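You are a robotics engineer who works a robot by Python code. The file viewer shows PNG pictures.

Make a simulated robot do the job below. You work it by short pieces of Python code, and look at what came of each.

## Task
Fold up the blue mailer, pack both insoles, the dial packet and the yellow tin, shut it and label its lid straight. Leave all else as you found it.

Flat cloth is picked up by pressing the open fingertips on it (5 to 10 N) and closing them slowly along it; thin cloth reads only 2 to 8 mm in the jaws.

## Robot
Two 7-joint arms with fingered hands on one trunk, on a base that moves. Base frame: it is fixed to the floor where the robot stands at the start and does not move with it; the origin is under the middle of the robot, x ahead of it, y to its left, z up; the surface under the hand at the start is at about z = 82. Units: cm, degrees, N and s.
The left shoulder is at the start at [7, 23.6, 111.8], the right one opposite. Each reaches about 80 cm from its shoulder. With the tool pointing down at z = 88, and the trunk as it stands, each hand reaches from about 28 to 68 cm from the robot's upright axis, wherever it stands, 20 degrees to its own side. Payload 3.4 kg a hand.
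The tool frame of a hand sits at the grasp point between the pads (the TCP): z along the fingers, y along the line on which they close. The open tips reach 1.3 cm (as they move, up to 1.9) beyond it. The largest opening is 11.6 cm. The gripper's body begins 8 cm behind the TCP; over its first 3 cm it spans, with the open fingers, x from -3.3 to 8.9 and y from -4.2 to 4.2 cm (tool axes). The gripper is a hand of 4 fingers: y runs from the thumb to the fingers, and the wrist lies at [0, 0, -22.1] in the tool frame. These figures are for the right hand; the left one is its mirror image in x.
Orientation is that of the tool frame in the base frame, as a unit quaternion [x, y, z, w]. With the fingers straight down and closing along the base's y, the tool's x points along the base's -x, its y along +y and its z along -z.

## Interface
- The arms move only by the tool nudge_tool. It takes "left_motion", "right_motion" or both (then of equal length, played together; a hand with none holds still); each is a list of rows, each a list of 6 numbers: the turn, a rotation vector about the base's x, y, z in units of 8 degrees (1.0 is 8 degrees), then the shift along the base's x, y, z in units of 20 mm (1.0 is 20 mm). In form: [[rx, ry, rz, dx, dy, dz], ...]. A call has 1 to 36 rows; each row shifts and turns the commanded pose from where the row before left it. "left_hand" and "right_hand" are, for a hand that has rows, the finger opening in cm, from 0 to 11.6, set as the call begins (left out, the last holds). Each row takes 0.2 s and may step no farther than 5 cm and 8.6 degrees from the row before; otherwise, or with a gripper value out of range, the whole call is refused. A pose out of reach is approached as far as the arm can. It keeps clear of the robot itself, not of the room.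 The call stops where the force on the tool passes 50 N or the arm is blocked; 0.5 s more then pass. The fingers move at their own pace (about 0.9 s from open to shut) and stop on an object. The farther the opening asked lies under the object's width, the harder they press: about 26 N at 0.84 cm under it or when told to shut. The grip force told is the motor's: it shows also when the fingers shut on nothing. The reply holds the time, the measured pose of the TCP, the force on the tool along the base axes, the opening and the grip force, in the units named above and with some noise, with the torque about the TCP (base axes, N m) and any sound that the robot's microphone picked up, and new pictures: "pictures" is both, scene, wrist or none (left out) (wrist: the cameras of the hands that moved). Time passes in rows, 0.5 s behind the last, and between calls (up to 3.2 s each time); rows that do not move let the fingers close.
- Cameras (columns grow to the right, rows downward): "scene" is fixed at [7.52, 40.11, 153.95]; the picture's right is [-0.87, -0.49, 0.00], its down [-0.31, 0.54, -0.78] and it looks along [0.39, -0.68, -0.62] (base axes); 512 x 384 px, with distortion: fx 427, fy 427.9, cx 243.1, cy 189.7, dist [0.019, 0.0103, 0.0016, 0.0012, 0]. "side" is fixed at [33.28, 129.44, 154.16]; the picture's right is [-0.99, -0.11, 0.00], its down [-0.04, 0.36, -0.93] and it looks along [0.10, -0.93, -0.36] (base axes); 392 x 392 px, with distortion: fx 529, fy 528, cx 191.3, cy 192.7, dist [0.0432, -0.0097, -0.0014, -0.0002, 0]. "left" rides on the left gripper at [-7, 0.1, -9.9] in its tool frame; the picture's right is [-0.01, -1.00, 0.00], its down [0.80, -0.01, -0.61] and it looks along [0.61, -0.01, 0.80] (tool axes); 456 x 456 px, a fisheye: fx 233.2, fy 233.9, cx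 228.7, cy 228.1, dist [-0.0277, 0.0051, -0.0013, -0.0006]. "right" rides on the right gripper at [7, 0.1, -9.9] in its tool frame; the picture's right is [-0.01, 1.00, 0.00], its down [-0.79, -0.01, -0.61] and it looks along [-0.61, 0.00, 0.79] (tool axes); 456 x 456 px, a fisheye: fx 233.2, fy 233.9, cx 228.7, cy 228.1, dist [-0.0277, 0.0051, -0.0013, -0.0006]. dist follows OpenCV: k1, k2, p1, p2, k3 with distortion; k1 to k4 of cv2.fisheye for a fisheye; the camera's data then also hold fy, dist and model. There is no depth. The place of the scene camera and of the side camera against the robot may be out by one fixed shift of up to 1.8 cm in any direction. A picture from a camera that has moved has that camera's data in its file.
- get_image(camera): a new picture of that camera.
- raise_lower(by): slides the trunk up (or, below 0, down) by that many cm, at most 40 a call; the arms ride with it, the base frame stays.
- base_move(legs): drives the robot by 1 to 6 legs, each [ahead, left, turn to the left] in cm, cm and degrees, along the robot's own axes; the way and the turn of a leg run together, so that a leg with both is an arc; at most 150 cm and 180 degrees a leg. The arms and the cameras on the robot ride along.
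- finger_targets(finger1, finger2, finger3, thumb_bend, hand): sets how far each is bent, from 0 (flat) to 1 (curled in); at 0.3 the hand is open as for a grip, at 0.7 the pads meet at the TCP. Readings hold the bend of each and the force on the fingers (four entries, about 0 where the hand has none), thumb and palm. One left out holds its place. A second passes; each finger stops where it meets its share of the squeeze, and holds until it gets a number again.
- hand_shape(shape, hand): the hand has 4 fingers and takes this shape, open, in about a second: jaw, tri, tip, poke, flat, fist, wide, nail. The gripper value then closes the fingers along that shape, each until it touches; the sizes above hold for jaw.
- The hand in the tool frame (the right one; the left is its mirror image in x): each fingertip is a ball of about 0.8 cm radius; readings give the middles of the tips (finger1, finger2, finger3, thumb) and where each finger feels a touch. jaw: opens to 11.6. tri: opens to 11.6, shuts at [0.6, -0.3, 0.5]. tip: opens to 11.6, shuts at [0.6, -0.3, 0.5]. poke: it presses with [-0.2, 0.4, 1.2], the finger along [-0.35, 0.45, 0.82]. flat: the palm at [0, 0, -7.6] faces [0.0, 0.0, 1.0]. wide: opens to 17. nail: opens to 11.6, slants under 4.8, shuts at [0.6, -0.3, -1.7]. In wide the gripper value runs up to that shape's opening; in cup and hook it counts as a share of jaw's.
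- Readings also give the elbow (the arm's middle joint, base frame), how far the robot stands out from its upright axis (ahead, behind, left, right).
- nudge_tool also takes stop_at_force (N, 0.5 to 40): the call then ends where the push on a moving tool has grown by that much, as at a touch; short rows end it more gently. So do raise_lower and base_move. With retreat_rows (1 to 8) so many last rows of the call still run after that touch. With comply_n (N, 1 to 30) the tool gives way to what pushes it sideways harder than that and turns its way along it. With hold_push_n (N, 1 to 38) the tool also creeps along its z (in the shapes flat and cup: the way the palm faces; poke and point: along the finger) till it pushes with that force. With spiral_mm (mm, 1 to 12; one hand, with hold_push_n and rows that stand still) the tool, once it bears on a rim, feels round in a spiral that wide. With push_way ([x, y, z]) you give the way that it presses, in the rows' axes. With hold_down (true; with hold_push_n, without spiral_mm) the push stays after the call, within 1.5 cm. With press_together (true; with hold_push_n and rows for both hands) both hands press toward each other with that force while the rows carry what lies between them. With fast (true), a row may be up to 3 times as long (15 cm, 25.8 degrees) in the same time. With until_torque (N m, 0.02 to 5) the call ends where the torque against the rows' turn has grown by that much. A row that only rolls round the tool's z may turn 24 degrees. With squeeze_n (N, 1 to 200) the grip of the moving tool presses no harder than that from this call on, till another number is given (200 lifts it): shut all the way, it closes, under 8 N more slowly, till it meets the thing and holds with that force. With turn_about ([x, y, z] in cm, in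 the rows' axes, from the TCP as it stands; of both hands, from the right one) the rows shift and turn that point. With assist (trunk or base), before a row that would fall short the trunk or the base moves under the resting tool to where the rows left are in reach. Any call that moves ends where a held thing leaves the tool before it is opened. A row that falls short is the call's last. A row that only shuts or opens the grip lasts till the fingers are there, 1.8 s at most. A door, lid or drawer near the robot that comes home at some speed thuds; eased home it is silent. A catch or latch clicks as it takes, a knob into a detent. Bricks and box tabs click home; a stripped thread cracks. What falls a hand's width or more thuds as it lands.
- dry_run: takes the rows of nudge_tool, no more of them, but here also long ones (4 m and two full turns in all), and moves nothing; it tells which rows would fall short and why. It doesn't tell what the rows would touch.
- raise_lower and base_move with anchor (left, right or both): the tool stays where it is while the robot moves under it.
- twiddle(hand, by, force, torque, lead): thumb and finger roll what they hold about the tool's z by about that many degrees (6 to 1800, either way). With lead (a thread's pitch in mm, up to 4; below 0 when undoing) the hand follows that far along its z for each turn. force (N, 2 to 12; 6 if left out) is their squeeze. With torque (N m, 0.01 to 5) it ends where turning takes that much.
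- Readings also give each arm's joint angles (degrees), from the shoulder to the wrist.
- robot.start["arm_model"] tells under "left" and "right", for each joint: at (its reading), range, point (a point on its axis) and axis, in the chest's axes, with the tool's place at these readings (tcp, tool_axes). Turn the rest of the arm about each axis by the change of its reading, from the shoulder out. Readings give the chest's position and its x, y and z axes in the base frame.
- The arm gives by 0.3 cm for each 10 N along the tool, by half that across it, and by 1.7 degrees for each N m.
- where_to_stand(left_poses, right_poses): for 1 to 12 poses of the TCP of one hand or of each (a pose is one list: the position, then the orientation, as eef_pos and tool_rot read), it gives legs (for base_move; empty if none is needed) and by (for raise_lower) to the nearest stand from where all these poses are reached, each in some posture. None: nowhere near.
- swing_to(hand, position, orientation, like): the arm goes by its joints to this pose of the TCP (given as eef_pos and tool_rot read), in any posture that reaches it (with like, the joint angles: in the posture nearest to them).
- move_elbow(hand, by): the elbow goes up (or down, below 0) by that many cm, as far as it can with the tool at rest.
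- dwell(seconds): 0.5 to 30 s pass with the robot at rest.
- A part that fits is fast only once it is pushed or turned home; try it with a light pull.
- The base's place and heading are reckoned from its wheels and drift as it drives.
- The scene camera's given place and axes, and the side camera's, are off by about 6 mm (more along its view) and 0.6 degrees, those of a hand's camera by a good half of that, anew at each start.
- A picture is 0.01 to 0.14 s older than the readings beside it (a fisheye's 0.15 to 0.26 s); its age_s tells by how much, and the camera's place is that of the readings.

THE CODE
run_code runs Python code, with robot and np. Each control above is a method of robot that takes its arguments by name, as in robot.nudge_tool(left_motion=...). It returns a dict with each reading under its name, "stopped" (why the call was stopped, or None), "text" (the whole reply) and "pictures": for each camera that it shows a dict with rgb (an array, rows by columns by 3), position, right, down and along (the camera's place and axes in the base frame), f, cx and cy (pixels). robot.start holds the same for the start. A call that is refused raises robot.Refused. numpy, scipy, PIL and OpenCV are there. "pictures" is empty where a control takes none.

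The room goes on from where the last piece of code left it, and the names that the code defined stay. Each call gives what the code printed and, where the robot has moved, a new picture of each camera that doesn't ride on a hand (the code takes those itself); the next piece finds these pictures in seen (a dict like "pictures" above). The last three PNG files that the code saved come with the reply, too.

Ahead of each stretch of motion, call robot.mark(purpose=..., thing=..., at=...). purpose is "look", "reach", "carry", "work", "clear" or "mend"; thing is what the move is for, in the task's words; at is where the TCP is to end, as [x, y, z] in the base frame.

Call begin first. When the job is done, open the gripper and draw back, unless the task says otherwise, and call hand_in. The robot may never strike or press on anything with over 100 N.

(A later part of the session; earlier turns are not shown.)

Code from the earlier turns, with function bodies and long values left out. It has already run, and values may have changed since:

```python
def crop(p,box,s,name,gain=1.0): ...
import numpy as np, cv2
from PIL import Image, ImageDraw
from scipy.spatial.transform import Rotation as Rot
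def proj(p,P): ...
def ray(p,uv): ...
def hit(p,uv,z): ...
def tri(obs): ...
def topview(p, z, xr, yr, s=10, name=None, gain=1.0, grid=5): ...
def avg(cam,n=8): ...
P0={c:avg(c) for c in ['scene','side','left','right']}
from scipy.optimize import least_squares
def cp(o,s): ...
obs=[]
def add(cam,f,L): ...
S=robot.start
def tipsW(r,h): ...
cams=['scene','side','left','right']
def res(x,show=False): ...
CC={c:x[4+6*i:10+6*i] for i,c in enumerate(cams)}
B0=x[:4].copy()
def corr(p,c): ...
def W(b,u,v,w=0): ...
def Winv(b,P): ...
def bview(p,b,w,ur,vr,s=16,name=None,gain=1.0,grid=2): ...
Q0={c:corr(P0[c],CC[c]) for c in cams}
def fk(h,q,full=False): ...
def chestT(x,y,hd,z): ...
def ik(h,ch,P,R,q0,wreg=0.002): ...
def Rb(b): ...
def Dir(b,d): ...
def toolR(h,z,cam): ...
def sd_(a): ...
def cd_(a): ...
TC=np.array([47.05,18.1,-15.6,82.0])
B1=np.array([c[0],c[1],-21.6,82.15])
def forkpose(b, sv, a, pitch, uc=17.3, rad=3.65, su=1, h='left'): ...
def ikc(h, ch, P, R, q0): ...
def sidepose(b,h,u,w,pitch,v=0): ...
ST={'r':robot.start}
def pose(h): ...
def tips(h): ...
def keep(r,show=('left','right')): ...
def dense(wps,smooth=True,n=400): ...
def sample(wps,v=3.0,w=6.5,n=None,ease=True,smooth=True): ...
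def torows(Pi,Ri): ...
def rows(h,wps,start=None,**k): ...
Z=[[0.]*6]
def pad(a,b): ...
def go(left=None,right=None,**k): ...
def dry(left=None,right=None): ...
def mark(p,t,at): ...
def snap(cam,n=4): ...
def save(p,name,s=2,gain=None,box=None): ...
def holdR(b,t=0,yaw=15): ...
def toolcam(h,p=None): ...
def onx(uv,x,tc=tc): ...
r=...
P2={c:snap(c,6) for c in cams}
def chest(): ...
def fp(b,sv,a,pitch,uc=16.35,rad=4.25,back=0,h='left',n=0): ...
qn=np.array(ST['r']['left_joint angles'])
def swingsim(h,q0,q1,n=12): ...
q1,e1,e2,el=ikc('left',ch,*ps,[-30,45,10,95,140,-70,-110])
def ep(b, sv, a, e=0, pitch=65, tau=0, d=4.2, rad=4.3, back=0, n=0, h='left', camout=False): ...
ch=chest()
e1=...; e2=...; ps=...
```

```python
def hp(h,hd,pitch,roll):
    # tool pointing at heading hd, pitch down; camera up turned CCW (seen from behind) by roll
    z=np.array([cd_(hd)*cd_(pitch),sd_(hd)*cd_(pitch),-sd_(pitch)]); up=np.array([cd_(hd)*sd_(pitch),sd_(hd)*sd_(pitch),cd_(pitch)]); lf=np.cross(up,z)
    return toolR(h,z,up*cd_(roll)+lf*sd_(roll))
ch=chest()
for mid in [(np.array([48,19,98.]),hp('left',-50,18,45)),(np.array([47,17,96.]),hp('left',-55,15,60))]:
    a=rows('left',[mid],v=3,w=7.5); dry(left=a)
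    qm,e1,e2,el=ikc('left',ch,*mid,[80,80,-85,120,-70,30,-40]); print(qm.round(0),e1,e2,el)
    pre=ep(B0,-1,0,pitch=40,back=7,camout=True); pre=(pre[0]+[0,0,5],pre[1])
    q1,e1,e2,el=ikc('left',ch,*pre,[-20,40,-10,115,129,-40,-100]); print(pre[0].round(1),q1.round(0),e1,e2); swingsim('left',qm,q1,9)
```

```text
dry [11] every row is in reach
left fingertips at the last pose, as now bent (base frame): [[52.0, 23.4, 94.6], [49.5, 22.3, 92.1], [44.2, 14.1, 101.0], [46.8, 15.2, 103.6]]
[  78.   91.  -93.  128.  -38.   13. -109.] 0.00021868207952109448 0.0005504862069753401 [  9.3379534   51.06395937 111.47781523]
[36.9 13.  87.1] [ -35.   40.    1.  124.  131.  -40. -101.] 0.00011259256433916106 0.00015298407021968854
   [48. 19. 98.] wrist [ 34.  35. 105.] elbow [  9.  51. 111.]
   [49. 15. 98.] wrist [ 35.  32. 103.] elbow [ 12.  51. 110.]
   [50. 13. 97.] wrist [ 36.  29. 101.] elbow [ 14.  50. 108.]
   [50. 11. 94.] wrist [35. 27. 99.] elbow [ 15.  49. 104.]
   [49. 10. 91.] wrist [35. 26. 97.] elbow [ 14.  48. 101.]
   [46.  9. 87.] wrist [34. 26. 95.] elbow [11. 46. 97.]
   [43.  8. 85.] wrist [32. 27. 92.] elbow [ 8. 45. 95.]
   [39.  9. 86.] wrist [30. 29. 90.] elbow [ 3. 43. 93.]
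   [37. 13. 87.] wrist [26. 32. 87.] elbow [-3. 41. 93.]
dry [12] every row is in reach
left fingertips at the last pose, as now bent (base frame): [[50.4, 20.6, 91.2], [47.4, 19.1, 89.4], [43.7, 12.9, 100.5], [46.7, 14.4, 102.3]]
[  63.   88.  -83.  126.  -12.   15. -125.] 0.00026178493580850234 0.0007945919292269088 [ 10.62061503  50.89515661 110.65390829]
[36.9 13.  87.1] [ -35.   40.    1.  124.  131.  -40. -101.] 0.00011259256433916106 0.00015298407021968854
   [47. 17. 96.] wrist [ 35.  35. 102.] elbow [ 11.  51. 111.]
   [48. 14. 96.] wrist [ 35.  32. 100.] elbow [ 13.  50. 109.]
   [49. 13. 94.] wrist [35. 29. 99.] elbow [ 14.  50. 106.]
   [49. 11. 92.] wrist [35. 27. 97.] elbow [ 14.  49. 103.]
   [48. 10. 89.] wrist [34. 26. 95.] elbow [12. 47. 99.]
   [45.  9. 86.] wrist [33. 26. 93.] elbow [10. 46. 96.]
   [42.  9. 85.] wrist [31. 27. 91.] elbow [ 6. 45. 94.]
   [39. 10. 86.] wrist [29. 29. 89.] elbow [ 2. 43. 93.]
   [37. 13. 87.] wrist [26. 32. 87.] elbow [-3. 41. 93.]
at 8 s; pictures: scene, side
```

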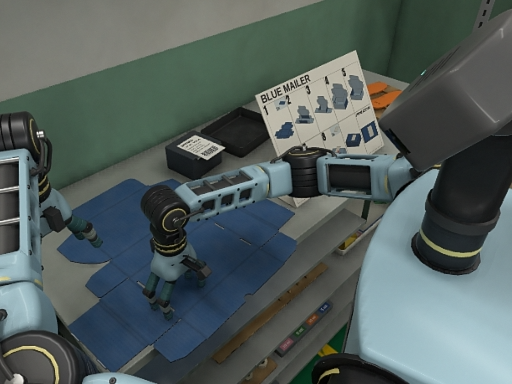

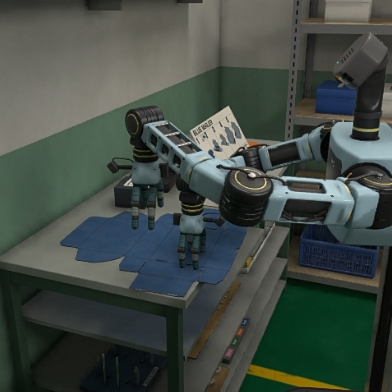

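```python
lib5=r'''
def finger2d(yt,zt=0.48):
    b=np.array([2.8,-7.75]); t=np.array([yt,zt]); L1,L2=4.75,4.65; d=np.linalg.norm(t-b); d=min(d,L1+L2-1e-3)
    a=(L1**2-L2**2+d*d)/(2*d); hh=np.sqrt(max(L1**2-a*a,0)); e=(t-b)/np.linalg.norm(t-b); k=b+a*e+hh*np.array([e[1],-e[0]])
    return b,k,t
def handpts(h,gap):
    S_=[];N=[]
    b,k,t=finger2d(gap/2+0.8)
    for x in (1.9,-1.9):
        for s in (1,-1):
            for f in np.linspace(0,1,5): p=b+(k-b)*f; S_.append([x,s*p[0],p[1],1.05]); N.append('prox')
            for f in np.linspace(0.2,1,6): p=k+(t-k)*f; S_.append([x,s*p[0],p[1],0.95-0.15*f]); N.append('tip' if f==1 else 'dist')
    for x in (-2.3,0,2.3):
        for y in (-3.2,-1,1,3.2):
            for z in (-8.6,-10,-11.4): S_.append([x,y,z,1.0]); N.append('body')
    S_+= [[7.5,0,-11,1.8],[5,0,-11.3,0.8],[6,0,-13,0.5]]; N+=['cam']*3
    S_+= [[-4.2,0,-9.9,1.4],[-4.2,0,-11.5,1.4]]; N+=['dbox']*2
    S_+= [[0,0,-14,3.1],[0,0,-17,3.3],[0,0,-22.1,5.5]]; N+=['neck','neck','wrist']
    S_=np.array(S_,float)
    if h=='left': S_[:,0]*=-1
    return S_,N
def handW(h,ps,gap):
    S_,N=handpts(h,gap); return ps[0]+S_[:,:3]@ps[1].T,S_[:,3],N
def rotax(p,ax,ang):
    R=Rot.from_rotvec(np.array(ax,float)*np.radians(ang)).as_matrix(); p=np.array(p,float); return lambda X:(np.asarray(X,float)-p)@R.T+p
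def boxpanels(A):
    # A: angles; returns name -> polygon (u,v,w)
    g=lambda k:A.get(k,0.); out={}
    f3=lambda L:np.array([[a,b,0.] for a,b in L])
    out['base']=f3([(12.65,8),(12.65,-8),(-12.65,-8),(-12.65,8)])
    for sv,nm,Hh in ((-1,'F',7.2),(1,'B',7.35)):
        T=rotax([0,sv*8,0],[sv,0,0],g(nm))
        out[nm]=T(f3([(12.35,sv*8),(12.35,sv*(8+Hh)),(-12.35,sv*(8+Hh)),(-12.35,sv*8)]))
        for su,s in ((1,'L'),(-1,'R')):
            E=rotax([su*12.35,0,0],[0,-su,0],g('e'+nm+s))
            out['e'+nm+s]=T(E(f3([(su*12.35,sv*8.3),(su*19.9,sv*8.4),(su*19.9,sv*13.45),(su*17.35,sv*14.73),(su*12.35,sv*15.05)])))
        if sv==1:
            Ld=rotax([0,15.35,0],[1,0,0],g('lid')); out['lid']=T(Ld(f3([(11.5,15.35),(11.5,30.8),(-11.5,30.8),(-11.5,15.35)])))
            Fp=rotax([0,30.8,0],[1,0,0],g('flap')); out['flap']=T(Ld(Fp(f3([(11.1,30.8),(11.0,36.3),(9.9,37.5),(-9.9,37.5),(-11.0,36.3),(-11.1,30.8)]))))
            for su,s in ((1,'L'),(-1,'R')):
                E=rotax([su*11.5,0,0],[0,-su,0],g('w'+s))
                out['w'+s]=T(Ld(E(f3([(su*11.5,15.5),(su*13.2,16.1),(su*15,17.5),(su*16.6,19.6),(su*17.95,22.05),(su*17.95,27.85),(su*11.5,30.3)]))))
    for su,s in ((1,'L'),(-1,'R')):
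        T1=rotax([su*12.65,0,0],[0,-su,0],g('o'+s));T2=rotax([su*20.1,0,0],[0,-su,0],g('s'+s));T3=rotax([su*20.8,0,0],[0,-su,0],g('i'+s))
        out['o'+s]=T1(f3([(su*12.65,8),(su*20.1,8),(su*20.1,-8),(su*12.65,-8)]))
        out['s'+s]=T1(T2(f3([(su*20.1,7.7),(su*20.8,7.7),(su*20.8,-7.7),(su*20.1,-7.7)])))
        out['i'+s]=T1(T2(T3(f3([(su*20.8,7.7),(su*27.85,7.4),(su*27.85,-7.4),(su*20.8,-7.7)]))))
    return out
def polydist(X,poly):
    n=np.cross(poly[1]-poly[0],poly[2]-poly[0]); n/=np.linalg.norm(n); h=(X-poly[0])@n
    ins=np.ones(len(X),bool); de=np.full(len(X),1e9); c=poly.mean(0)
    for i in range(len(poly)):
        a=poly[i];b=poly[(i+1)%len(poly)];e=b-a; m=np.cross(n,e); m*=np.sign((c-a)@m); ins&=((X-a)@m>=0)
        t=np.clip((X-a)@e/(e@e),0,1); de=np.minimum(de,np.linalg.norm(X-a-t[:,None]*e,axis=1))
    return np.where(ins,np.abs(h),de)
def tabledist(X):
    q=Winv(TC,X); d=np.stack([q[:,0],-q[:,1],q[:,2]-0.05],1); return np.linalg.norm(np.maximum(d,0),axis=1)+np.minimum(d.max(1),0)
def clear(h,ps,gap,b,A,thr=0.6):
    X,r,N=handW(h,ps,gap); Xb=Winv(b,X); o=[]
    for k,poly in boxpanels(A).items():
        d=polydist(Xb,poly)-r-0.1; i=d.argmin()
        if d[i]<thr: o.append('%s:%s %.2f'%(k,N[i],d[i]))
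    d=tabledist(X)-r; i=d.argmin()
    if d[i]<thr: o.append('table:%s %.2f'%(N[i],d[i]))
    return o
def overlay(p,b,A,name,s=2,gain=1.0,box=None,only=None,pts=None):
    rgb=p['rgb']; box=box or (0,0,rgb.shape[1],rgb.shape[0]); I=crop(p,box,s,name,gain); D=ImageDraw.Draw(I)
    for k,poly in boxpanels(A).items():
        if only and k not in only: continue
        for i in range(len(poly)):
            L_=poly[i]+np.linspace(0,1,14)[:,None]*(poly[(i+1)%len(poly)]-poly[i]); uv=proj(p,W(b,L_[:,0],L_[:,1],L_[:,2]))
            for a in uv:
                if a[0]>-5e3: x,y=(a[0]+.5-box[0])*s,(a[1]+.5-box[1])*s; D.ellipse([x-1,y-1,x+1,y+1],fill=(255,230,0))
    if pts is not None:
        for a in proj(p,np.array(pts)):
            x,y=(a[0]+.5-box[0])*s,(a[1]+.5-box[1])*s; D.ellipse([x-3,y-3,x+3,y+3],outline=(255,0,0))
    I.save(name); return I
def swingsim(h,q0,q1,gap,n=10):
    ch=chest(); o='right' if h=='left' else 'left'; Xo,ro,_=handW(o,pose(o),ST['r'][o+'_finger_gap'])
    for s in np.linspace(0,1,n):
        T,Rt,pts=fk(h,q0+(q1-q0)*s,True); ps=(ch[1]@T+ch[0],ch[1]@Rt); X,r,N=handW(h,ps,gap)
        d=np.linalg.norm(X[:,None]-Xo[None],axis=2)-r[:,None]-ro[None]
        print('  ',ps[0].round(0),'table %.1f other hand %.1f'%((tabledist(X)-r).min(),d.min()),'elbow',(ch[1]@pts[3]+ch[0]).round(0))
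'''
open('lib.py','a').write(lib5); exec(lib5)
print(finger2d(6.6),finger2d(4.8),finger2d(0.8))
mid=(np.array([48,22,99.]),hp('left',-50,14,55))
dry(left=rows('left',[mid],v=3,w=7.5))
qm,e1,e2,el=ikc('left',ch,*mid,[80,80,-85,120,-70,30,-40]); print(qm.round(0),e1,e2,el)
end=(np.array([39,17,93.]),hp('left',-62,6,270))
q1,e1,e2,el=ikc('left',ch,*end,[0,60,-10,125,129,-30,-100]); print(q1.round(0),e1,e2); swingsim('left',qm,q1,3.5)
```

```text
(array([ 2.8 , -7.75]), array([ 5.85080935, -4.10924976]), array([6.6 , 0.48])) (array([ 2.8 , -7.75]), array([ 5.7941231 , -4.06249043]), array([4.8 , 0.48])) (array([ 2.8 , -7.75]), array([ 3.76791476, -3.09966227]), array([0.8 , 0.48]))
dry [12] every row is in reach
left fingertips at the last pose, as now bent (base frame): [[51.5, 26.0, 94.6], [48.8, 24.4, 92.5], [44.7, 17.5, 103.1], [47.4, 19.1, 105.2]]
[  94.   95. -109.  125.  -17.   19. -122.] 0.0001657081291390142 0.0005789077394273601 [  7.32756861  51.1483609  111.17676387]
[-38.  55.  15. 129. 135. -39. -86.] 0.00024849735044806995 0.0003399485595693106
   [48. 22. 99.] table 13.6 other hand 16.3 elbow [  7.  51. 111.]
   [ 50.  20. 100.] table 13.2 other hand 14.0 elbow [  9.  51. 111.]
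   [ 51.  18. 100.] table 12.6 other hand 12.6 elbow [ 11.  51. 111.]
   [51. 16. 98.] table 10.7 other hand 11.5 elbow [ 13.  50. 109.]
   [51. 15. 96.] table 9.4 other hand 9.5 elbow [ 13.  50. 106.]
   [49. 13. 94.] table 8.4 other hand 7.5 elbow [ 13.  49. 104.]
   [47. 13. 92.] table 6.3 other hand 6.0 elbow [ 11.  49. 101.]
   [44. 13. 91.] table 5.1 other hand 7.1 elbow [ 8. 48. 99.]
   [42. 14. 91.] table 6.8 other hand 9.9 elbow [ 4. 47. 98.]
   [39. 17. 93.] table 9.5 other hand 13.5 elbow [ 0. 46. 98.]
at 8 s; pictures: scene, side
```

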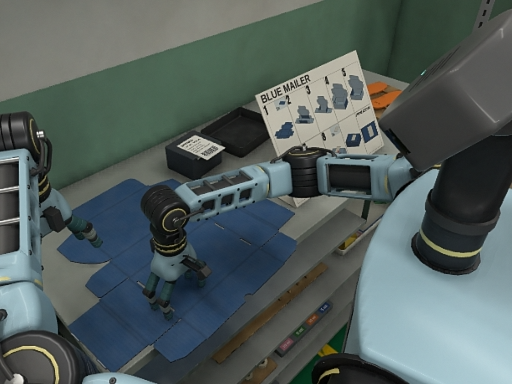

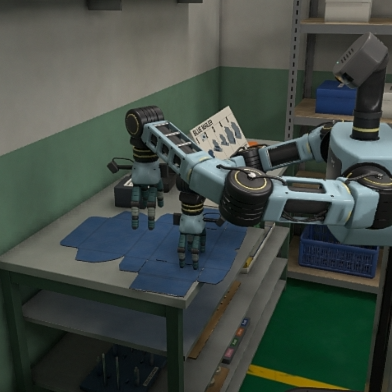

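```python
P,R=pose('right')
mark('reach','blue mailer',mid[0])
r=go(left=rows('left',[mid],v=3,w=7.5),right=rows('right',[(P+[0,0,1.6],R)],v=0.8),left_hand=3.5)
qm=np.array(r['left_joint angles']); print(r['left_fingertips'],r['left_elbow'],r['chest position'])
ch=chest(); q1,e1,e2,el=ikc('left',ch,*end,[0,60,-10,125,129,-30,-100]); print(q1.round(0),e1,e2); swingsim('left',qm,q1,3.5)
```

```text
t 12.2 stopped: None
  | left joints allow a turn about the tool's z of: [50.0, -360.0]
  | right joints allow a turn about the tool's z of: [20.0, -330.0]
  left P [47.94, 22.04, 98.97] F [-1.5, -0.2, -1.0] T [0.02, 0.02, -0.01] gap 3.33 grip 0.0 ff [0.0, 0.1, 0.0, 0.0, 0.1, 0.0] q [55.7, 96.1, -72.4, 125.6, -4.8, 18.6, -132.0]
  right P [47.31, -2.22, 84.85] F [-0.2, 0.2, 0.5] T [0.01, 0.0, -0.04] gap 8.01 grip 0.1 ff [0.0, 0.1, 0.1, 0.1, 0.0, 0.1] q [68.5, 16.2, -72.2, 87.5, -111.7, 100.0, 162.5]
[[-1.97, 2.52, 0.51], [1.92, 2.43, 0.52], [1.87, -2.53, 0.5], [-1.88, -2.44, 0.51]] [7.42, 51.08, 112.95] [0.32, 0.08, 111.95]
[-37.  55.  15. 129. 135. -38. -86.] 0.00025427739686101185 0.0003488582453073527
   [48. 22. 99.] table 13.6 other hand 16.7 elbow [  7.  51. 113.]
   [ 49.  20. 100.] table 12.9 other hand 14.5 elbow [  9.  51. 112.]
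   [50. 19. 99.] table 12.1 other hand 13.8 elbow [ 11.  51. 110.]
   [51. 18. 97.] table 10.0 other hand 12.3 elbow [ 11.  51. 108.]
   [51. 17. 95.] table 8.8 other hand 10.7 elbow [ 11.  50. 105.]
   [49. 16. 93.] table 7.7 other hand 9.4 elbow [ 10.  50. 103.]
   [47. 16. 91.] table 5.6 other hand 8.0 elbow [  9.  49. 101.]
   [44. 15. 90.] table 4.8 other hand 8.3 elbow [ 6. 48. 99.]
   [41. 16. 91.] table 6.9 other hand 10.4 elbow [ 3. 47. 98.]
   [39. 17. 93.] table 9.5 other hand 13.1 elbow [ 0. 47. 98.]
at 12 s; pictures: scene, side
```

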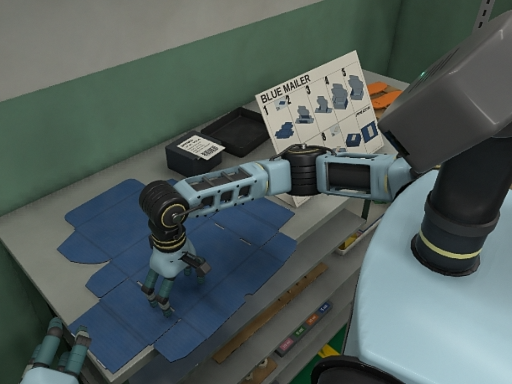

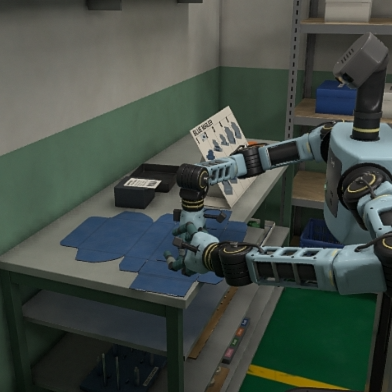

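```python
P3s=snap('scene',8); P3d=snap('side',8)
mark('reach','blue mailer',end[0])
r=keep(robot.swing_to(hand='left',position=end[0].tolist(),orientation=Rot.from_matrix(end[1]).as_quat().tolist(),like=q1.tolist()))
print(r['left_elbow'],r['chest position'])
PT=38
def fe(b,a,e=0,pitch=PT,d=4.2,rad=4.3,**k): return ep(b,-1,a,e,pitch=pitch,d=d,rad=rad,camout=True,**k)
pre=fe(B0,0,back=7.5); g0=fe(B0,0); g1=fe(B1,0)
print(clear('left',pre,3.3,B0,{},2),clear('left',g0,3.3,B0,{},2),clear('left',g0,0.2,B0,{},2),clear('left',g1,0.2,B1,{},2))
a=rows('left',[pre,g0],v=3); b=rows('left',[g1],start=g0,v=3)
dry(left=a+b)
crop(P3s,(240,40,420,220),5,'a.png',1.15)
pl=snap('left'); overlay(pl,B0,{},'b.png',2,1.1)
```

```text
t 15.0 stopped: stopped (left hand): the arm was blocked (forearm on something outside); the commanded pose is now the measured one
  | the left forearm leant on something, up to 21 N
  | stops so far: 1
  | stopped (left hand): the arm was blocked (forearm on something outside); the commanded pose is now the measured one
  left P [40.35, 16.13, 91.96] F [-0.4, 0.4, -0.1] T [-0.01, -0.02, 0.0] gap 3.35 grip 0.1 ff [0.0, 0.1, 0.1, 0.1, 0.0, 0.1] q [-32.4, 53.5, 12.0, 130.0, 121.8, -37.6, -83.5]
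  right P [47.31, -2.15, 84.66] F [0.0, -0.6, 0.5] T [-0.01, 0.0, 0.02] gap 8.01 grip 0.0 ff [0.0, 0.0, 0.0, 0.0, 0.0, 0.0] q [68.6, 16.2, -72.1, 87.6, -111.5, 100.3, 162.6]
[0.8, 45.96, 97.11] [0.31, 0.11, 111.79]
[] ['eFL:tip 1.55', 'table:tip 0.93'] ['eFL:tip 0.00', 'table:tip 0.93'] ['eFL:tip 0.00']
dry [15] every row is in reach
left fingertips at the last pose, as now bent (base frame): [[42.2, 22.8, 84.8], [45.9, 23.9, 84.8], [45.9, 23.9, 79.7], [42.3, 22.8, 79.7]]
at 15 s; pictures: scene, side, a.png, b.png
```

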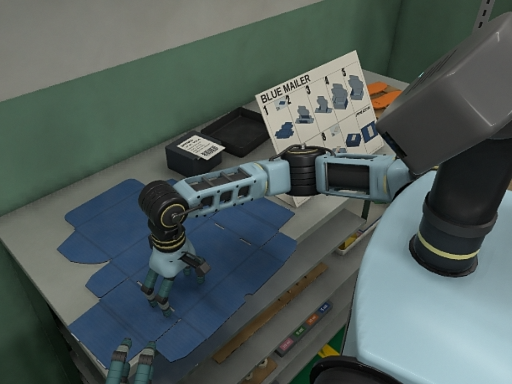

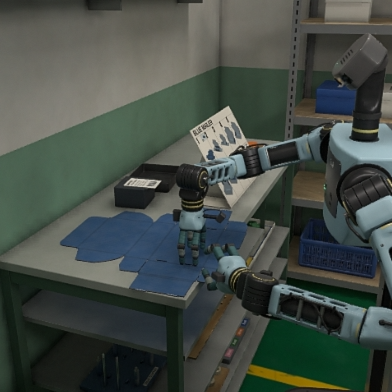

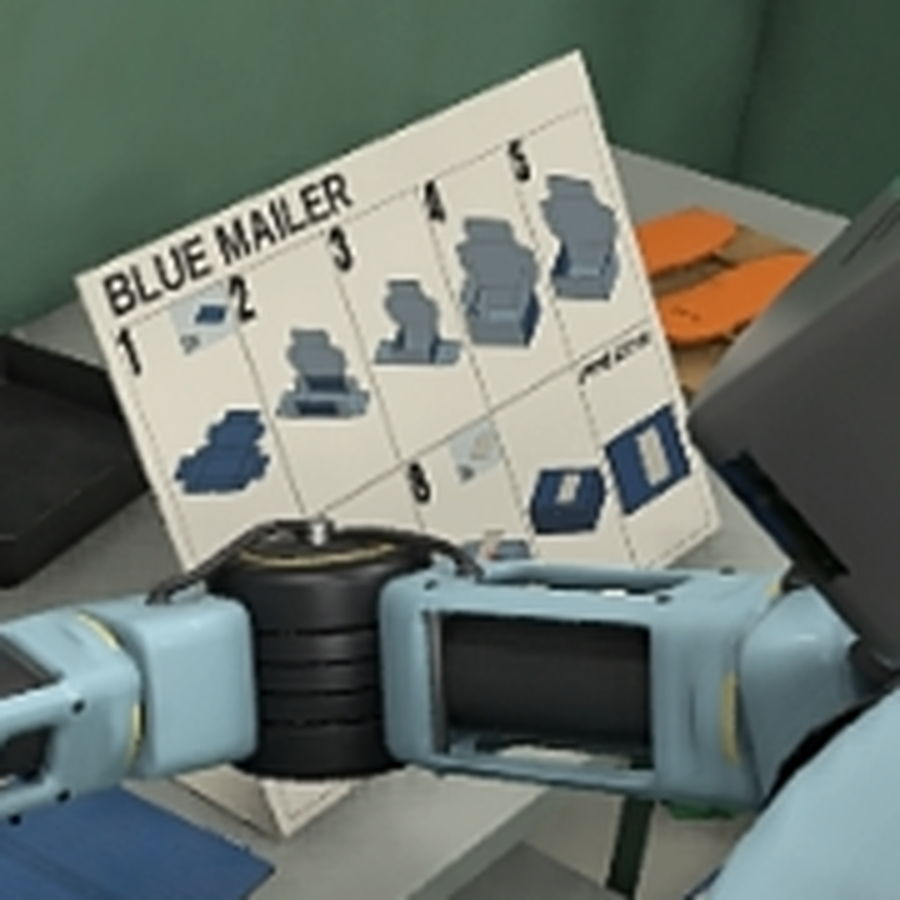

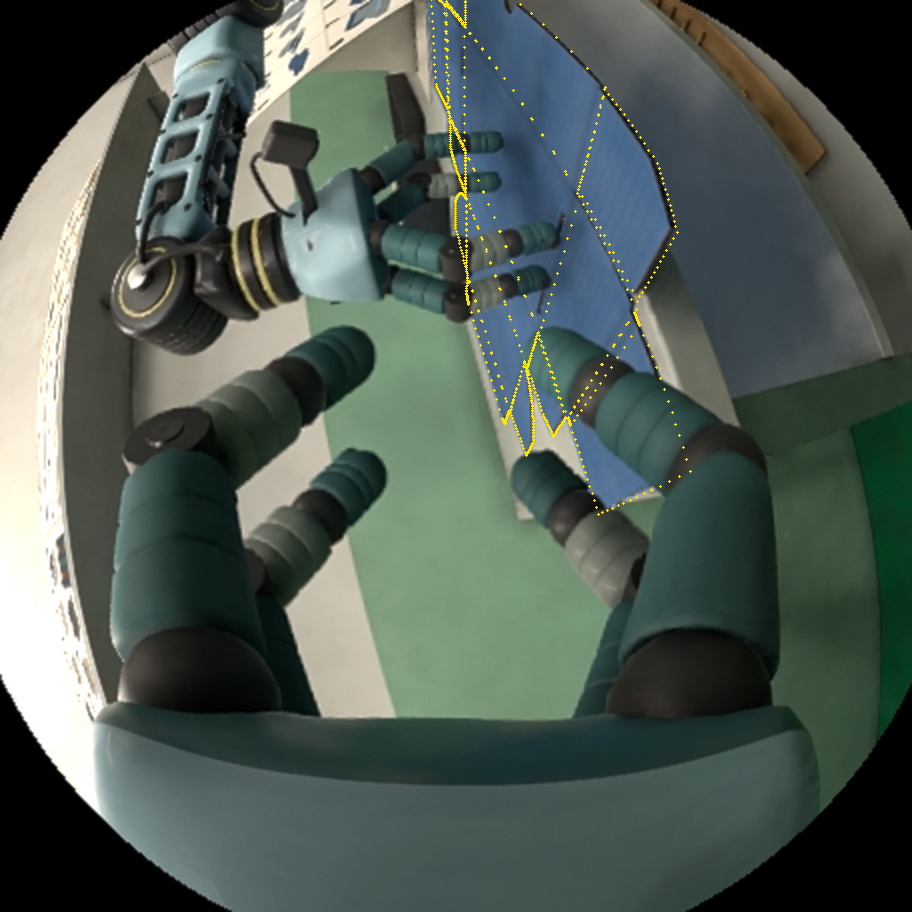

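```python
crop(P0['left'],(0,80,240,400),4,'a.png',2.0)
pd=snap('side',8); crop(pd,(200,200,392,392),5,'b.png',2.0)
crop(P3d,(200,200,392,392),5,'c.png',2.0)
ch=chest(); T,Rt,pts=fk('left',ST['r']['left_joint angles'],True)
for p in pts: X=ch[1]@p+ch[0]; print(X.round(1),proj(pd,X).round(0),proj(Q0['left'],X).round(0))
print(ST['r']['text'])
```

```text
[  7.   17.1 111.8] [367. 190.] [213. 433.]
[  7.   23.8 111.8] [373. 201.] [182. 431.]
[  4.4  30.4 107.6] [392. 234.] [158. 412.]
[ 0.9 46.1 96.9] [427. 329.] [113. 369.]
[10.7 44.  95.4] [365. 325.] [106. 352.]
[29.4 35.3 96. ] [261. 291.] [105. 321.]
[32.  30.6 95. ] [248. 283.] [125. 312.]
clock: 15.0
left_eef_pos: [40.35, 16.13, 91.96]
left_tool_rot: [0.756, 0.131, 0.212, 0.605]
left_force: [-0.4, 0.4, -0.1]
left_wrist_torque: [-0.01, -0.02, 0.0]
left_finger_gap: 3.35
left_grasp_force: 0.1
left_shape: jaw
left_bend: [0.58, 0.58, 0.58, 0.58]
left_finger forces: [0.0, 0.1, 0.1, 0.1, 0.0, 0.1]
left_fingertips: [[-1.88, 2.52, 0.45], [1.89, 2.63, 0.48], [1.87, -2.53, 0.5], [-1.88, -2.44, 0.51]]
left_joint angles: [-32.4, 53.5, 12.0, 130.0, 121.8, -37.6, -83.5]
left_elbow: [0.8, 45.96, 97.11]
right_eef_pos: [47.31, -2.15, 84.66]
right_tool_rot: [0.056, 0.998, -0.002, -0.001]
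right_force: [0.0, -0.6, 0.5]
right_wrist_torque: [-0.01, 0.0, 0.02]
right_finger_gap: 8.01
right_grasp_force: 0.0
right_shape: jaw
right_bend: [0.42, 0.42, 0.42, 0.42]
right_finger forces: [0.0, 0.0, 0.0, 0.0, 0.0, 0.0]
right_fingertips: [[1.94, 4.86, 0.49], [-1.86, 4.81, 0.43], [-1.92, -4.81, 0.41], [1.87, -4.83, 0.46]]
right_joint angles: [68.6, 16.2, -72.1, 87.6, -111.5, 100.3, 162.6]
right_elbow: [32.78, -28.64, 102.75]
the left forearm leant on something, up to 21 N
trunk travel left (down, up): [-62.5, 31.5]
robot x, y, heading: [0.3, 0.16, -0.0]
stands out: [52.1, 26.3, 53.7, 35.4]
chest position: [0.31, 0.11, 111.79]
chest axes: [[1.0, -0.0002, -0.0037], [0.0002, 1.0, -0.0011], [0.0037, 0.0011, 1.0]]
stops so far: 1
stopped (left hand): the arm was blocked (forearm on something outside); the commanded pose is now the measured one
at 15 s; pictures: a.png, b.png, c.png
```

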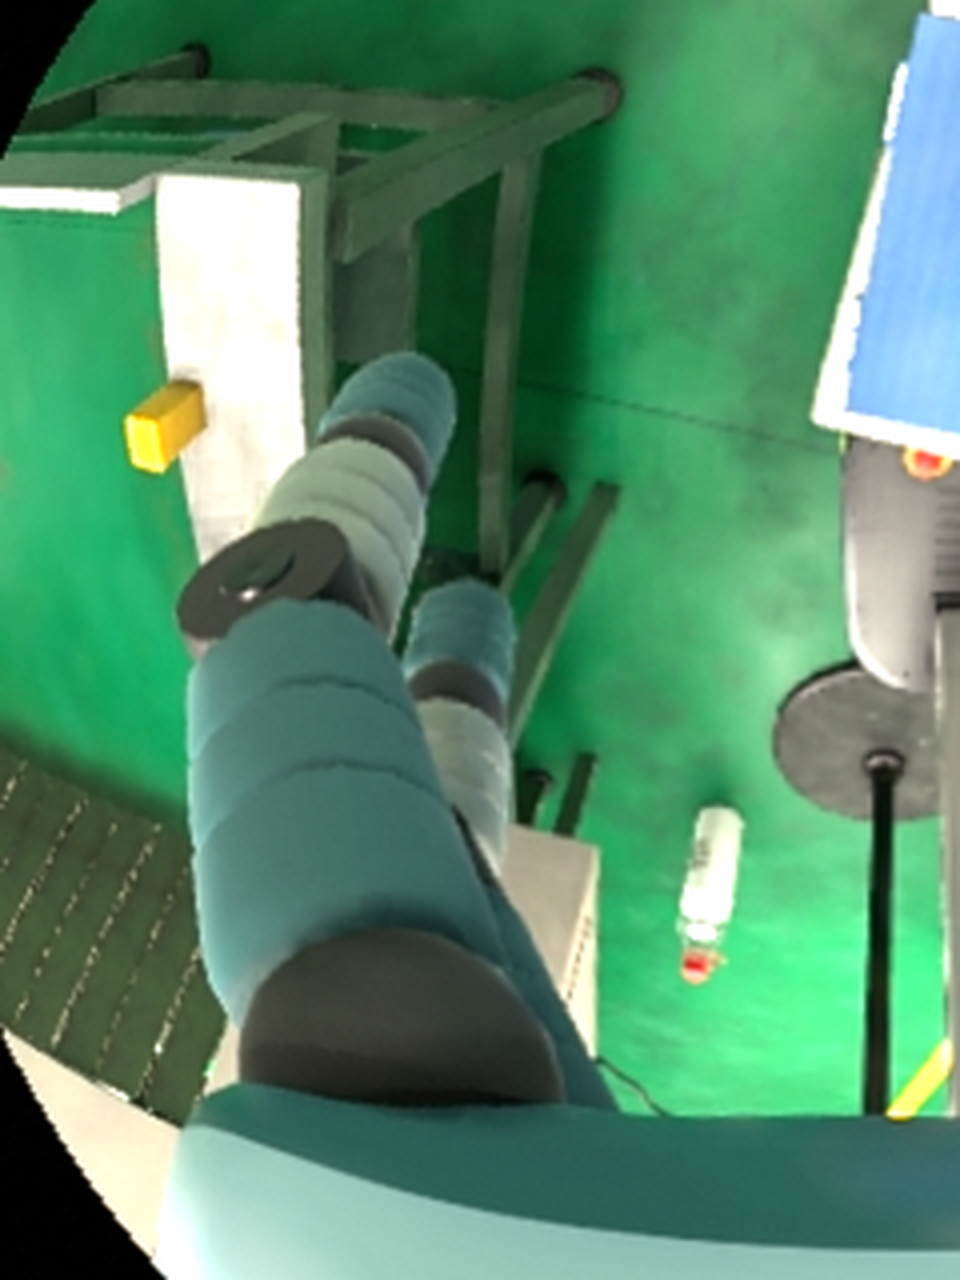

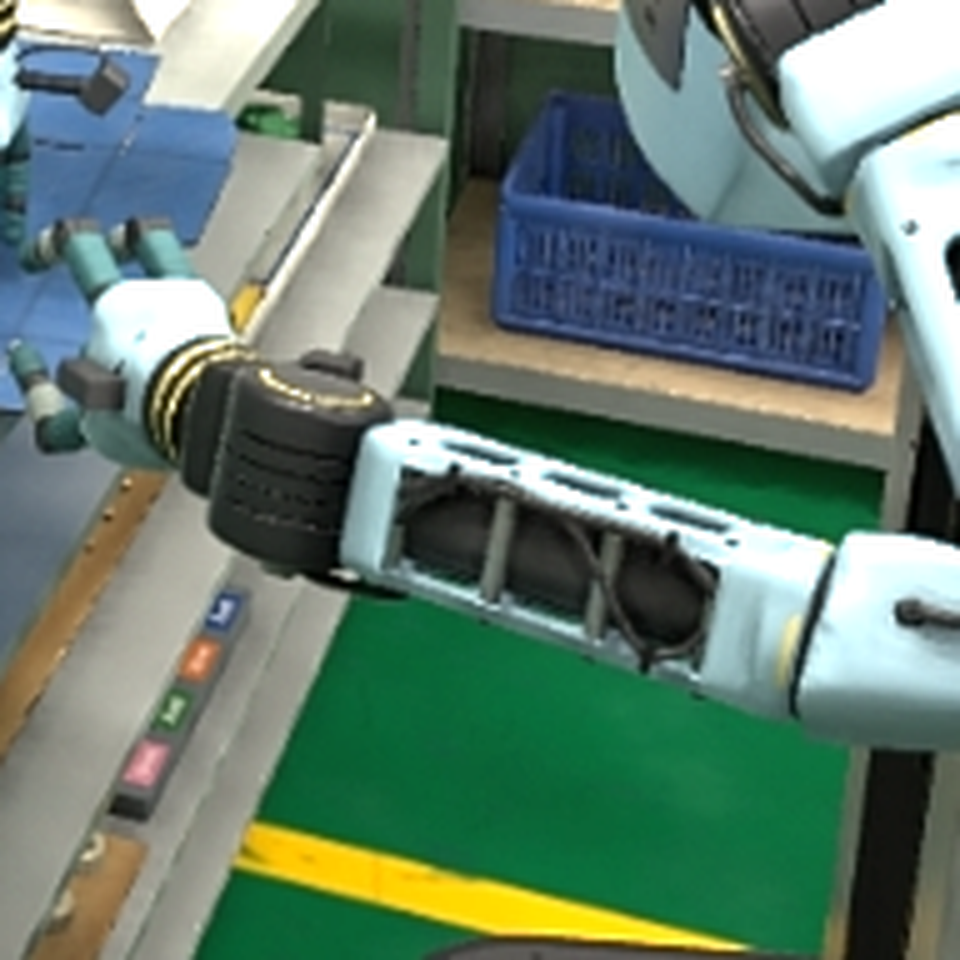

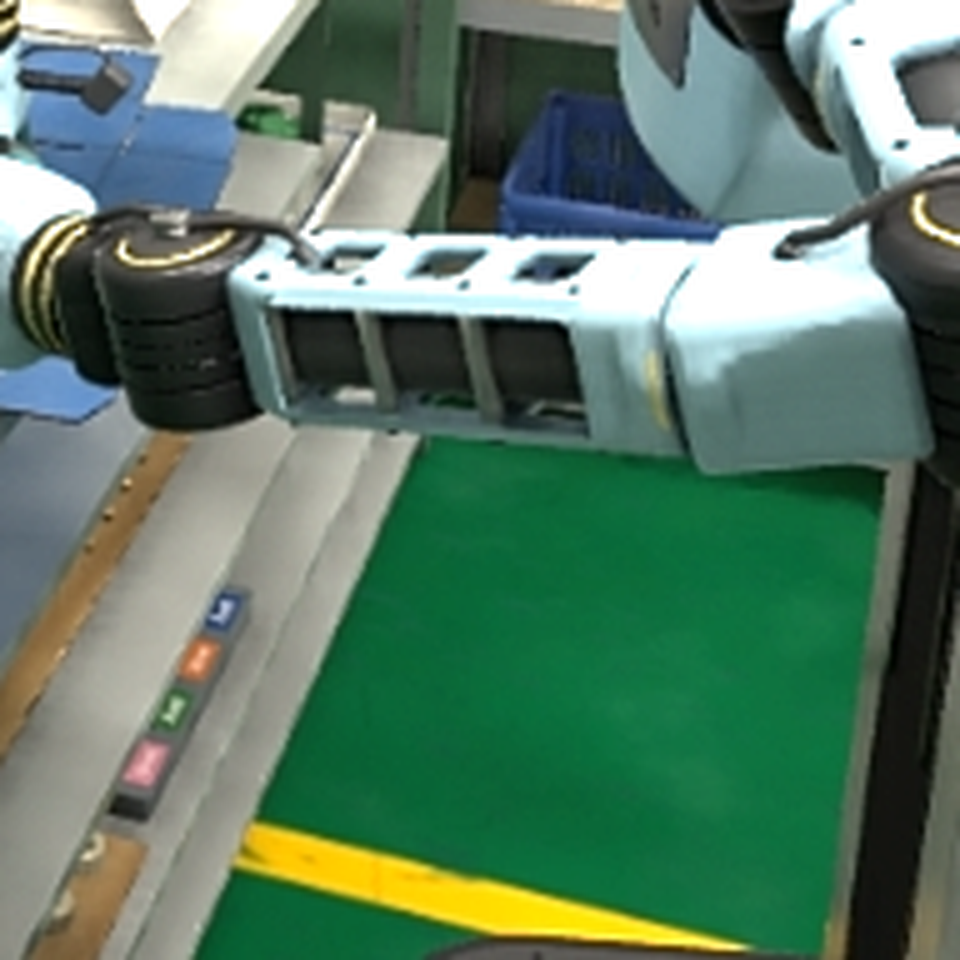

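```python
L=Q0['left']; c4=cp((0,80),4)
for nm,uv in [('post foot',(605,487)),('post up',(520,730)),('post2 foot',(585,758)),('post2 up',(565,832)),('box corner',(597,847)),('box edge top',(598,1055)),('box bottom left',(512,826)),('inner edge',(565,1000)),('leg2',(545,490))]:
    r=ray(L,c4(*uv)); print(nm,'az %.1f el %.1f'%(np.degrees(np.arctan2(r[1],r[0])),np.degrees(np.arcsin(r[2]))),[ (L['position']+r*(x-L['position'][0])/r[0]).round(0).tolist() for x in (0,-10,-30)])
I=crop(P0['left'],(90,240,180,370),9,'a.png',1.6); D=ImageDraw.Draw(I)
for z in range(0,121,10):
    a=proj(L,np.array([-5.1,59,z])); x,y=(a[0]+.5-90)*9,(a[1]+.5-240)*9; D.ellipse([x-3,y-3,x+3,y+3],fill=(255,0,0)); D.text((x+5,y),str(z))
    a=proj(L,np.array([-2,52,z])); x,y=(a[0]+.5-90)*9,(a[1]+.5-240)*9; D.ellipse([x-3,y-3,x+3,y+3],fill=(255,255,0))
I.save('a.png')
save(P2['left'],'b.png',2,1.5)
```

```text
post foot az 146.2 el -54.5 [[0.0, 56.0, 7.0], [-10.0, 63.0, -10.0], [-30.0, 76.0, -43.0]]
post up az 148.5 el -39.0 [[-0.0, 53.0, 53.0], [-10.0, 59.0, 44.0], [-30.0, 71.0, 25.0]]
post2 foot az 154.0 el -39.0 [[0.0, 45.0, 57.0], [-10.0, 50.0, 48.0], [-30.0, 59.0, 30.0]]
post2 up az 154.3 el -34.3 [[0.0, 45.0, 65.0], [-10.0, 49.0, 58.0], [-30.0, 59.0, 43.0]]
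box corner az 156.8 el -34.1 [[0.0, 41.0, 67.0], [-10.0, 45.0, 59.0], [-30.0, 54.0, 45.0]]
box edge top az 160.1 el -21.7 [[0.0, 37.0, 86.0], [-10.0, 41.0, 82.0], [-30.0, 48.0, 74.0]]
box bottom left az 150.5 el -33.5 [[-0.0, 50.0, 65.0], [-10.0, 55.0, 58.0], [-30.0, 67.0, 42.0]]
inner edge az 157.3 el -24.5 [[0.0, 41.0, 82.0], [-10.0, 45.0, 77.0], [-30.0, 53.0, 67.0]]
leg2 az 140.9 el -52.5 [[0.0, 65.0, 8.0], [-10.0, 73.0, -9.0], [-30.0, 90.0, -43.0]]
at 15 s; pictures: a.png, b.png
```

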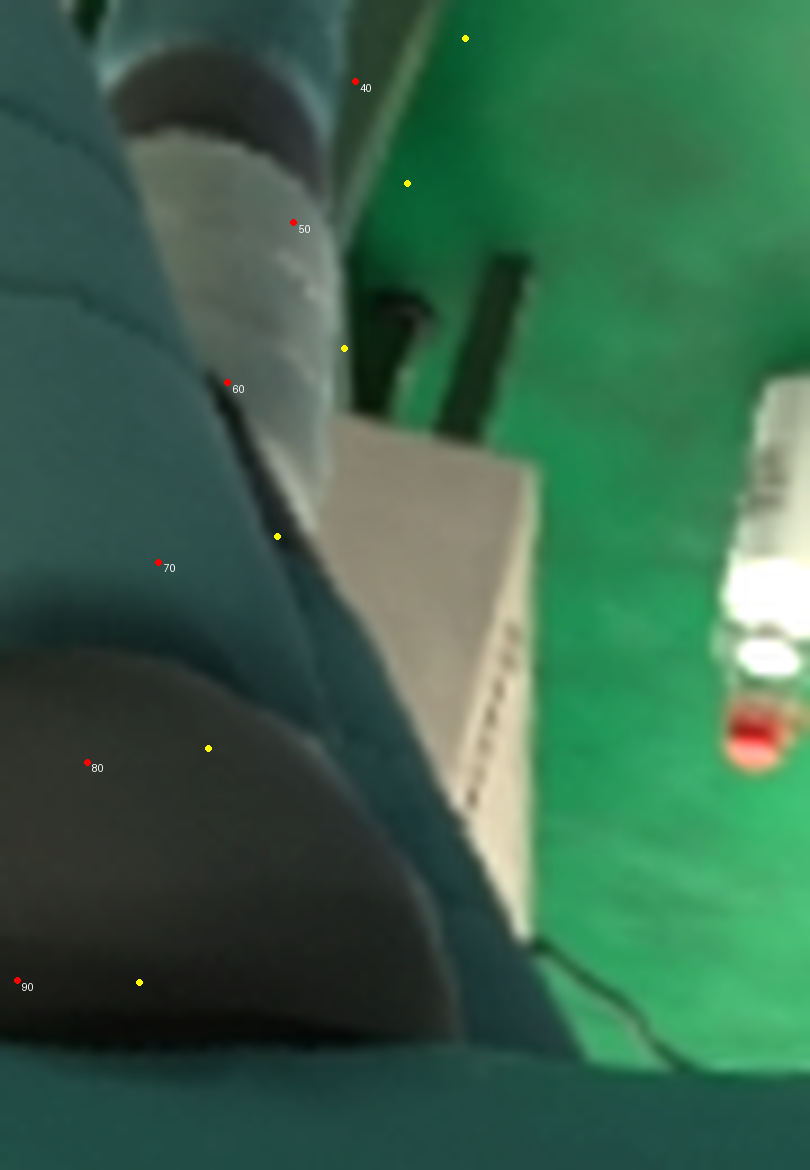

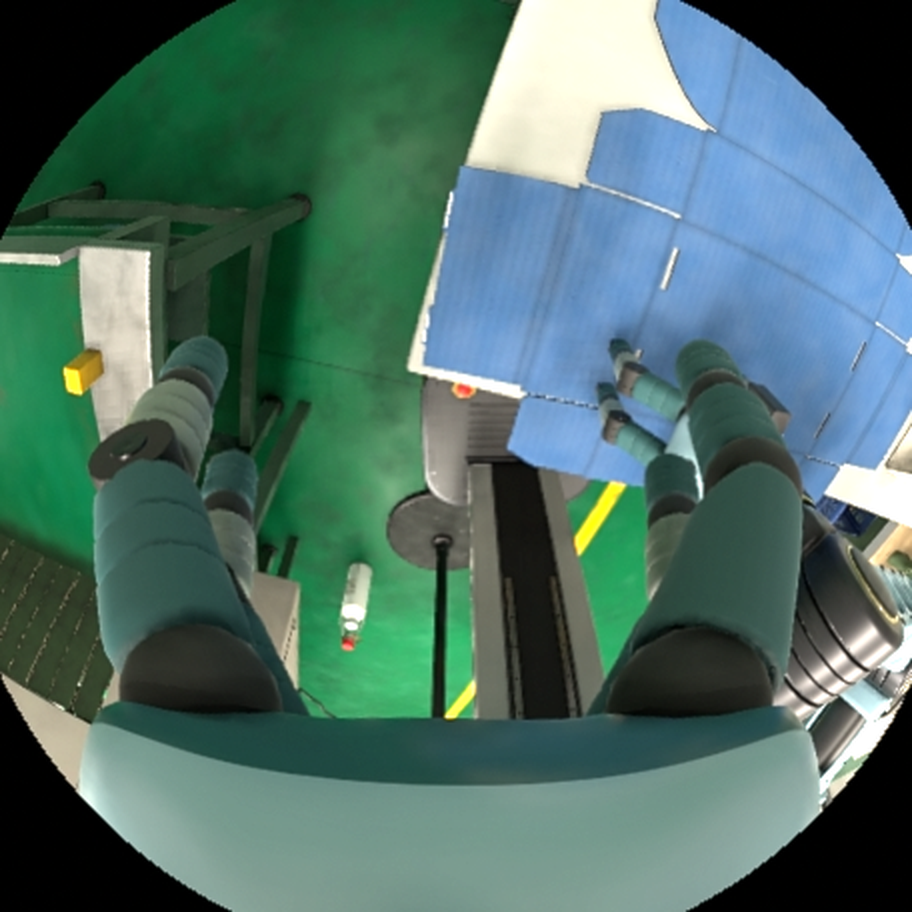

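```python
PT=25
def fe(b,a,e=0,pitch=25,d=4.3,rad=4.3,**k): return ep(b,-1,a,e,pitch=pitch,d=d,rad=rad,camout=True,**k)
pre=fe(B0,0,back=5.5); g0=fe(B0,0); g1=fe(B1,0)
m=fe(B0,0,back=7.5,n=3.5)
Pi,Ri=sample([pose('left'),m,pre],v=2.2)
for P_,R_ in zip(Pi,Ri): print(P_.round(1),clear('left',(P_,R_.as_matrix()),3.3,B0,{},2))
a=torows(Pi,Ri); b=rows('left',[g0,g1],start=pre,v=3,smooth=False)
d=dry(left=a+b)
```

```text
[40.4 16.1 92. ] []
[39.8 16.  91. ] []
[39.1 15.5 89. ] []
[38.7 14.8 87. ] []
[38.6 14.  84.9] []
[38.9 13.  83. ] []
[39.1 12.4 82.1] []
dry [15] every row is in reach
left fingertips at the last pose, as now bent (base frame): [[42.2, 23.3, 84.8], [46.0, 23.5, 84.9], [46.0, 23.5, 79.8], [42.2, 23.3, 79.7]]
at 15 s; pictures: scene, side
```

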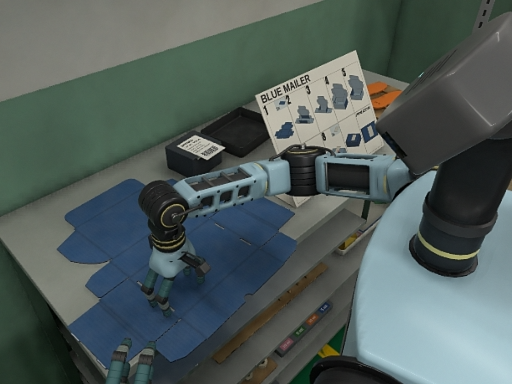

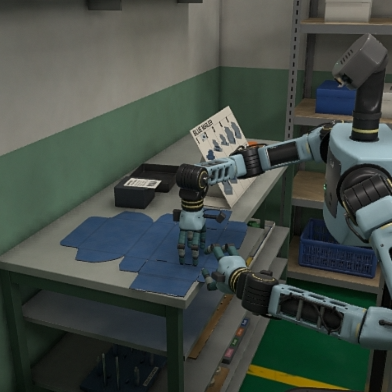

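```python
mark('reach','blue mailer',pre[0])
r=go(left=a)
print(r['left_elbow'],Winv(TC,r['left_elbow']).round(1),r['chest position'])
pl=snap('left'); overlay(pl,B0,{},'a.png',3,1.1,box=(100,0,400,330),pts=tips('left'))
print(Winv(B0,tips('left')).round(2))
```

```text
t 16.7 stopped: None
  | left joints allow a turn about the tool's z of: [80.0, -290.0]
  | the left forearm leant on something, up to 11 N
  | stops so far: 1
  left P [38.95, 12.47, 82.41] F [0.5, 0.6, -0.1] T [-0.04, -0.02, -0.03] gap 3.35 grip 0.0 ff [0.1, 0.1, 0.1, 0.0, 0.1, 0.1] q [-14.2, 38.1, -9.8, 102.4, 129.5, -60.4, -101.9]
  right P [47.32, -2.2, 84.81] F [-0.4, -0.8, -0.9] T [0.01, 0.03, -0.01] gap 8.01 grip 0.1 ff [0.0, 0.1, 0.1, 0.1, 0.1, 0.0] q [68.6, 16.2, -72.1, 87.5, -111.6, 100.2, 162.6]
[4.27, 39.9, 90.01] [  9.5 -47.1   8. ] [0.24, 0.08, 111.84]
[[ 20.92 -16.52   2.79]
 [ 22.48 -13.08   2.93]
 [ 22.47 -13.06  -2.23]
 [ 20.88 -16.46  -2.17]]
at 17 s; pictures: scene, side, a.png
```

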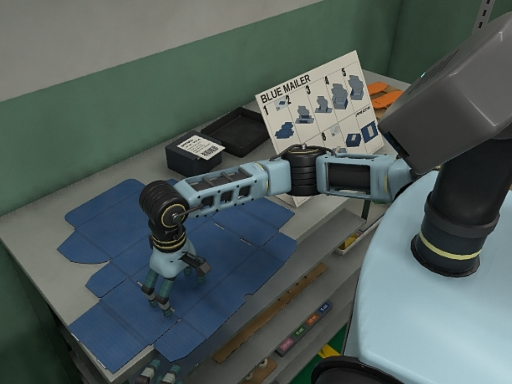

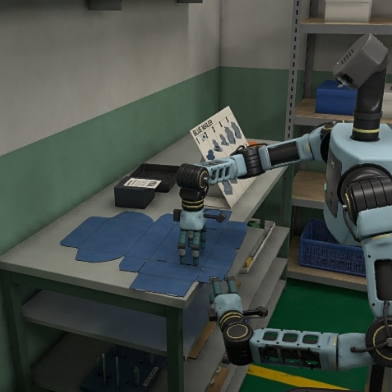

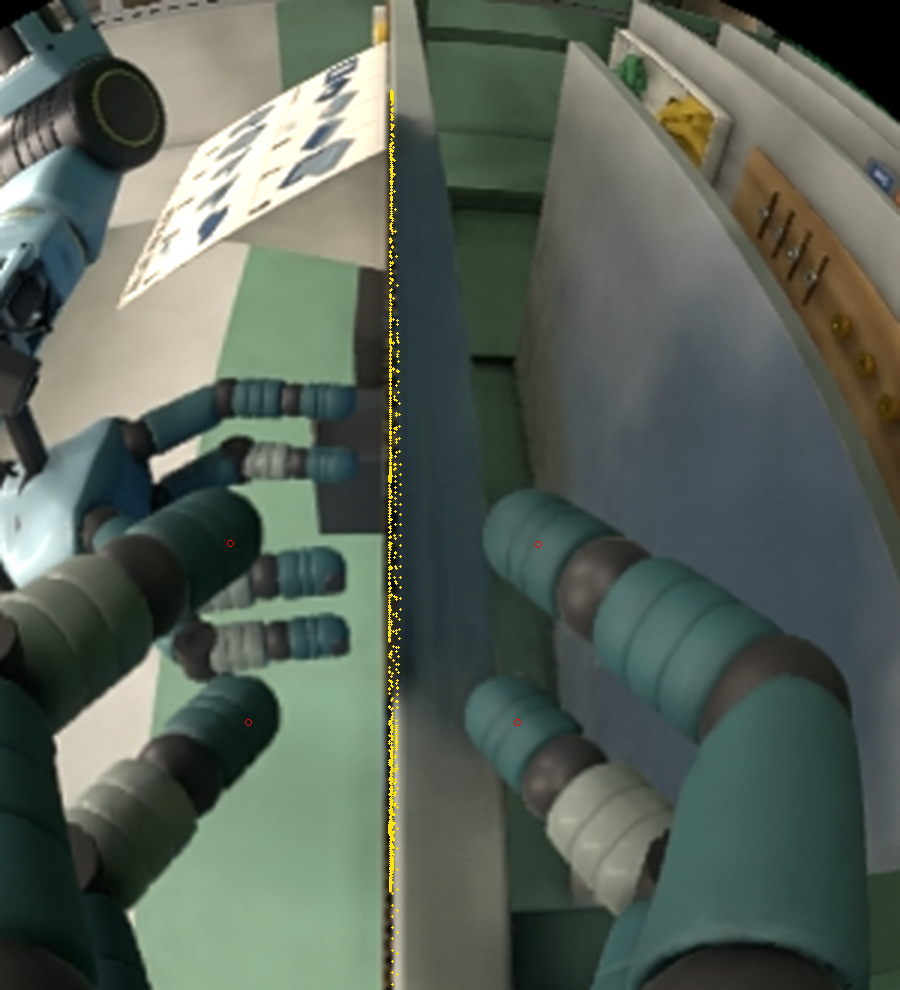

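```python
h2=lambda X,Y:(X/2-.5,Y/2-.5)
def nomtips(h,g): 
    y=g/2+0.8; s=1 if h=='right' else -1
    return {'near+':[1.9*s,y,.48],'near-':[1.9*s,-y,.48],'far+':[-1.9*s,y,.48],'far-':[-1.9*s,-y,.48]}
def toolcam(h):
    # nominal camera in the tool frame, from the stated mount
    q=dict(P0[h]); R0=Rot.from_quat(S[h+'_tool_rot']).as_matrix()
    for k in ('right','down','along'): q[k]=R0.T@P0[h][k]
    q['position']=np.array([7.0 if h=='right' else -7.0,0.1,-9.9]); return q
TCm={h:toolcam(h) for h in ('left','right')}
c3=cp((100,0),3)
tipobs=[('left',11.56,'near+',h2(198,366)),('left',11.56,'near-',h2(705,368)),('left',11.56,'far+',h2(231,477)),('left',11.56,'far-',h2(671,479)),
('left',3.35,'near+',c3(213,537)),('left',3.35,'near-',c3(531,537)),('left',3.35,'far+',c3(239,716)),('left',3.35,'far-',c3(505,716)),
('right',11.58,'near-',h2(224,371)),('right',11.58,'near+',h2(703,369)),('right',11.58,'far-',h2(256,477)),('right',11.58,'far+',h2(672,475)),
('right',7.95,'near+',h2(646,367)),('right',7.95,'near-',h2(284,369)),('right',7.95,'far+',h2(621,477)),('right',7.95,'far-',h2(307,478))]
obs=[o for o in obs if not (o[0]=='side' and o[1] in('eartip','earch'))]
def res2(x,show=False):
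    o=list(res(x)); C={c:x[4+6*i:10+6*i] for i,c in enumerate(cams)}
    for h,g,n,uv in tipobs:
        e=proj(corr(TCm[h],C[h]),np.array(nomtips(h,g)[n]))-uv; o+=list(e/1.0)
        if show: print(h,g,n,e.round(1))
    o.append((x[3]-82.25)/0.1)
    return np.array(o)
f=least_squares(res2,x,loss='soft_l1'); x=f.x; res2(x,True)
print(x[:4].round(2)); CC={c:x[4+6*i:10+6*i].copy() for i,c in enumerate(cams)}
for c in cams: print(c,CC[c].round(2))
B0=x[:4].copy(); B0[3]-=0.08; B1[3]=B0[3]
g0=fe(B0,0)
mark('reach','blue mailer',g0[0])
r=go(left=rows('left',[g0],v=1.8))
pl=snap('left'); overlay(pl,B0,{},'a.png',3,1.1,box=(100,0,400,330),pts=tips('left'))
print(Winv(B0,tips('left')).round(2))
```

```text
Traceback (most recent call last):
  File "code26", line 25, in <module>
    f=least_squares(res2,x,loss='soft_l1'); x=f.x; res2(x,True)
  File "code26", line 19, in res2
    o=list(res(x)); C={c:x[4+6*i:10+6*i] for i,c in enumerate(cams)}
           ~~~^^^
  File "code7", line 39, in res
    Q={c:corr(P0[c],C[c]) for c in cams}; o=[]
         ~~~~^^^^^^^^^^^^
ValueError: matmul: Input operand 1 has a mismatch in its core dimension 0, with gufunc signature (n?,k),(k,m?)->(n?,m?) (size 0 is different from 3)
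at 17 s; pictures: none, as the robot has not moved
```

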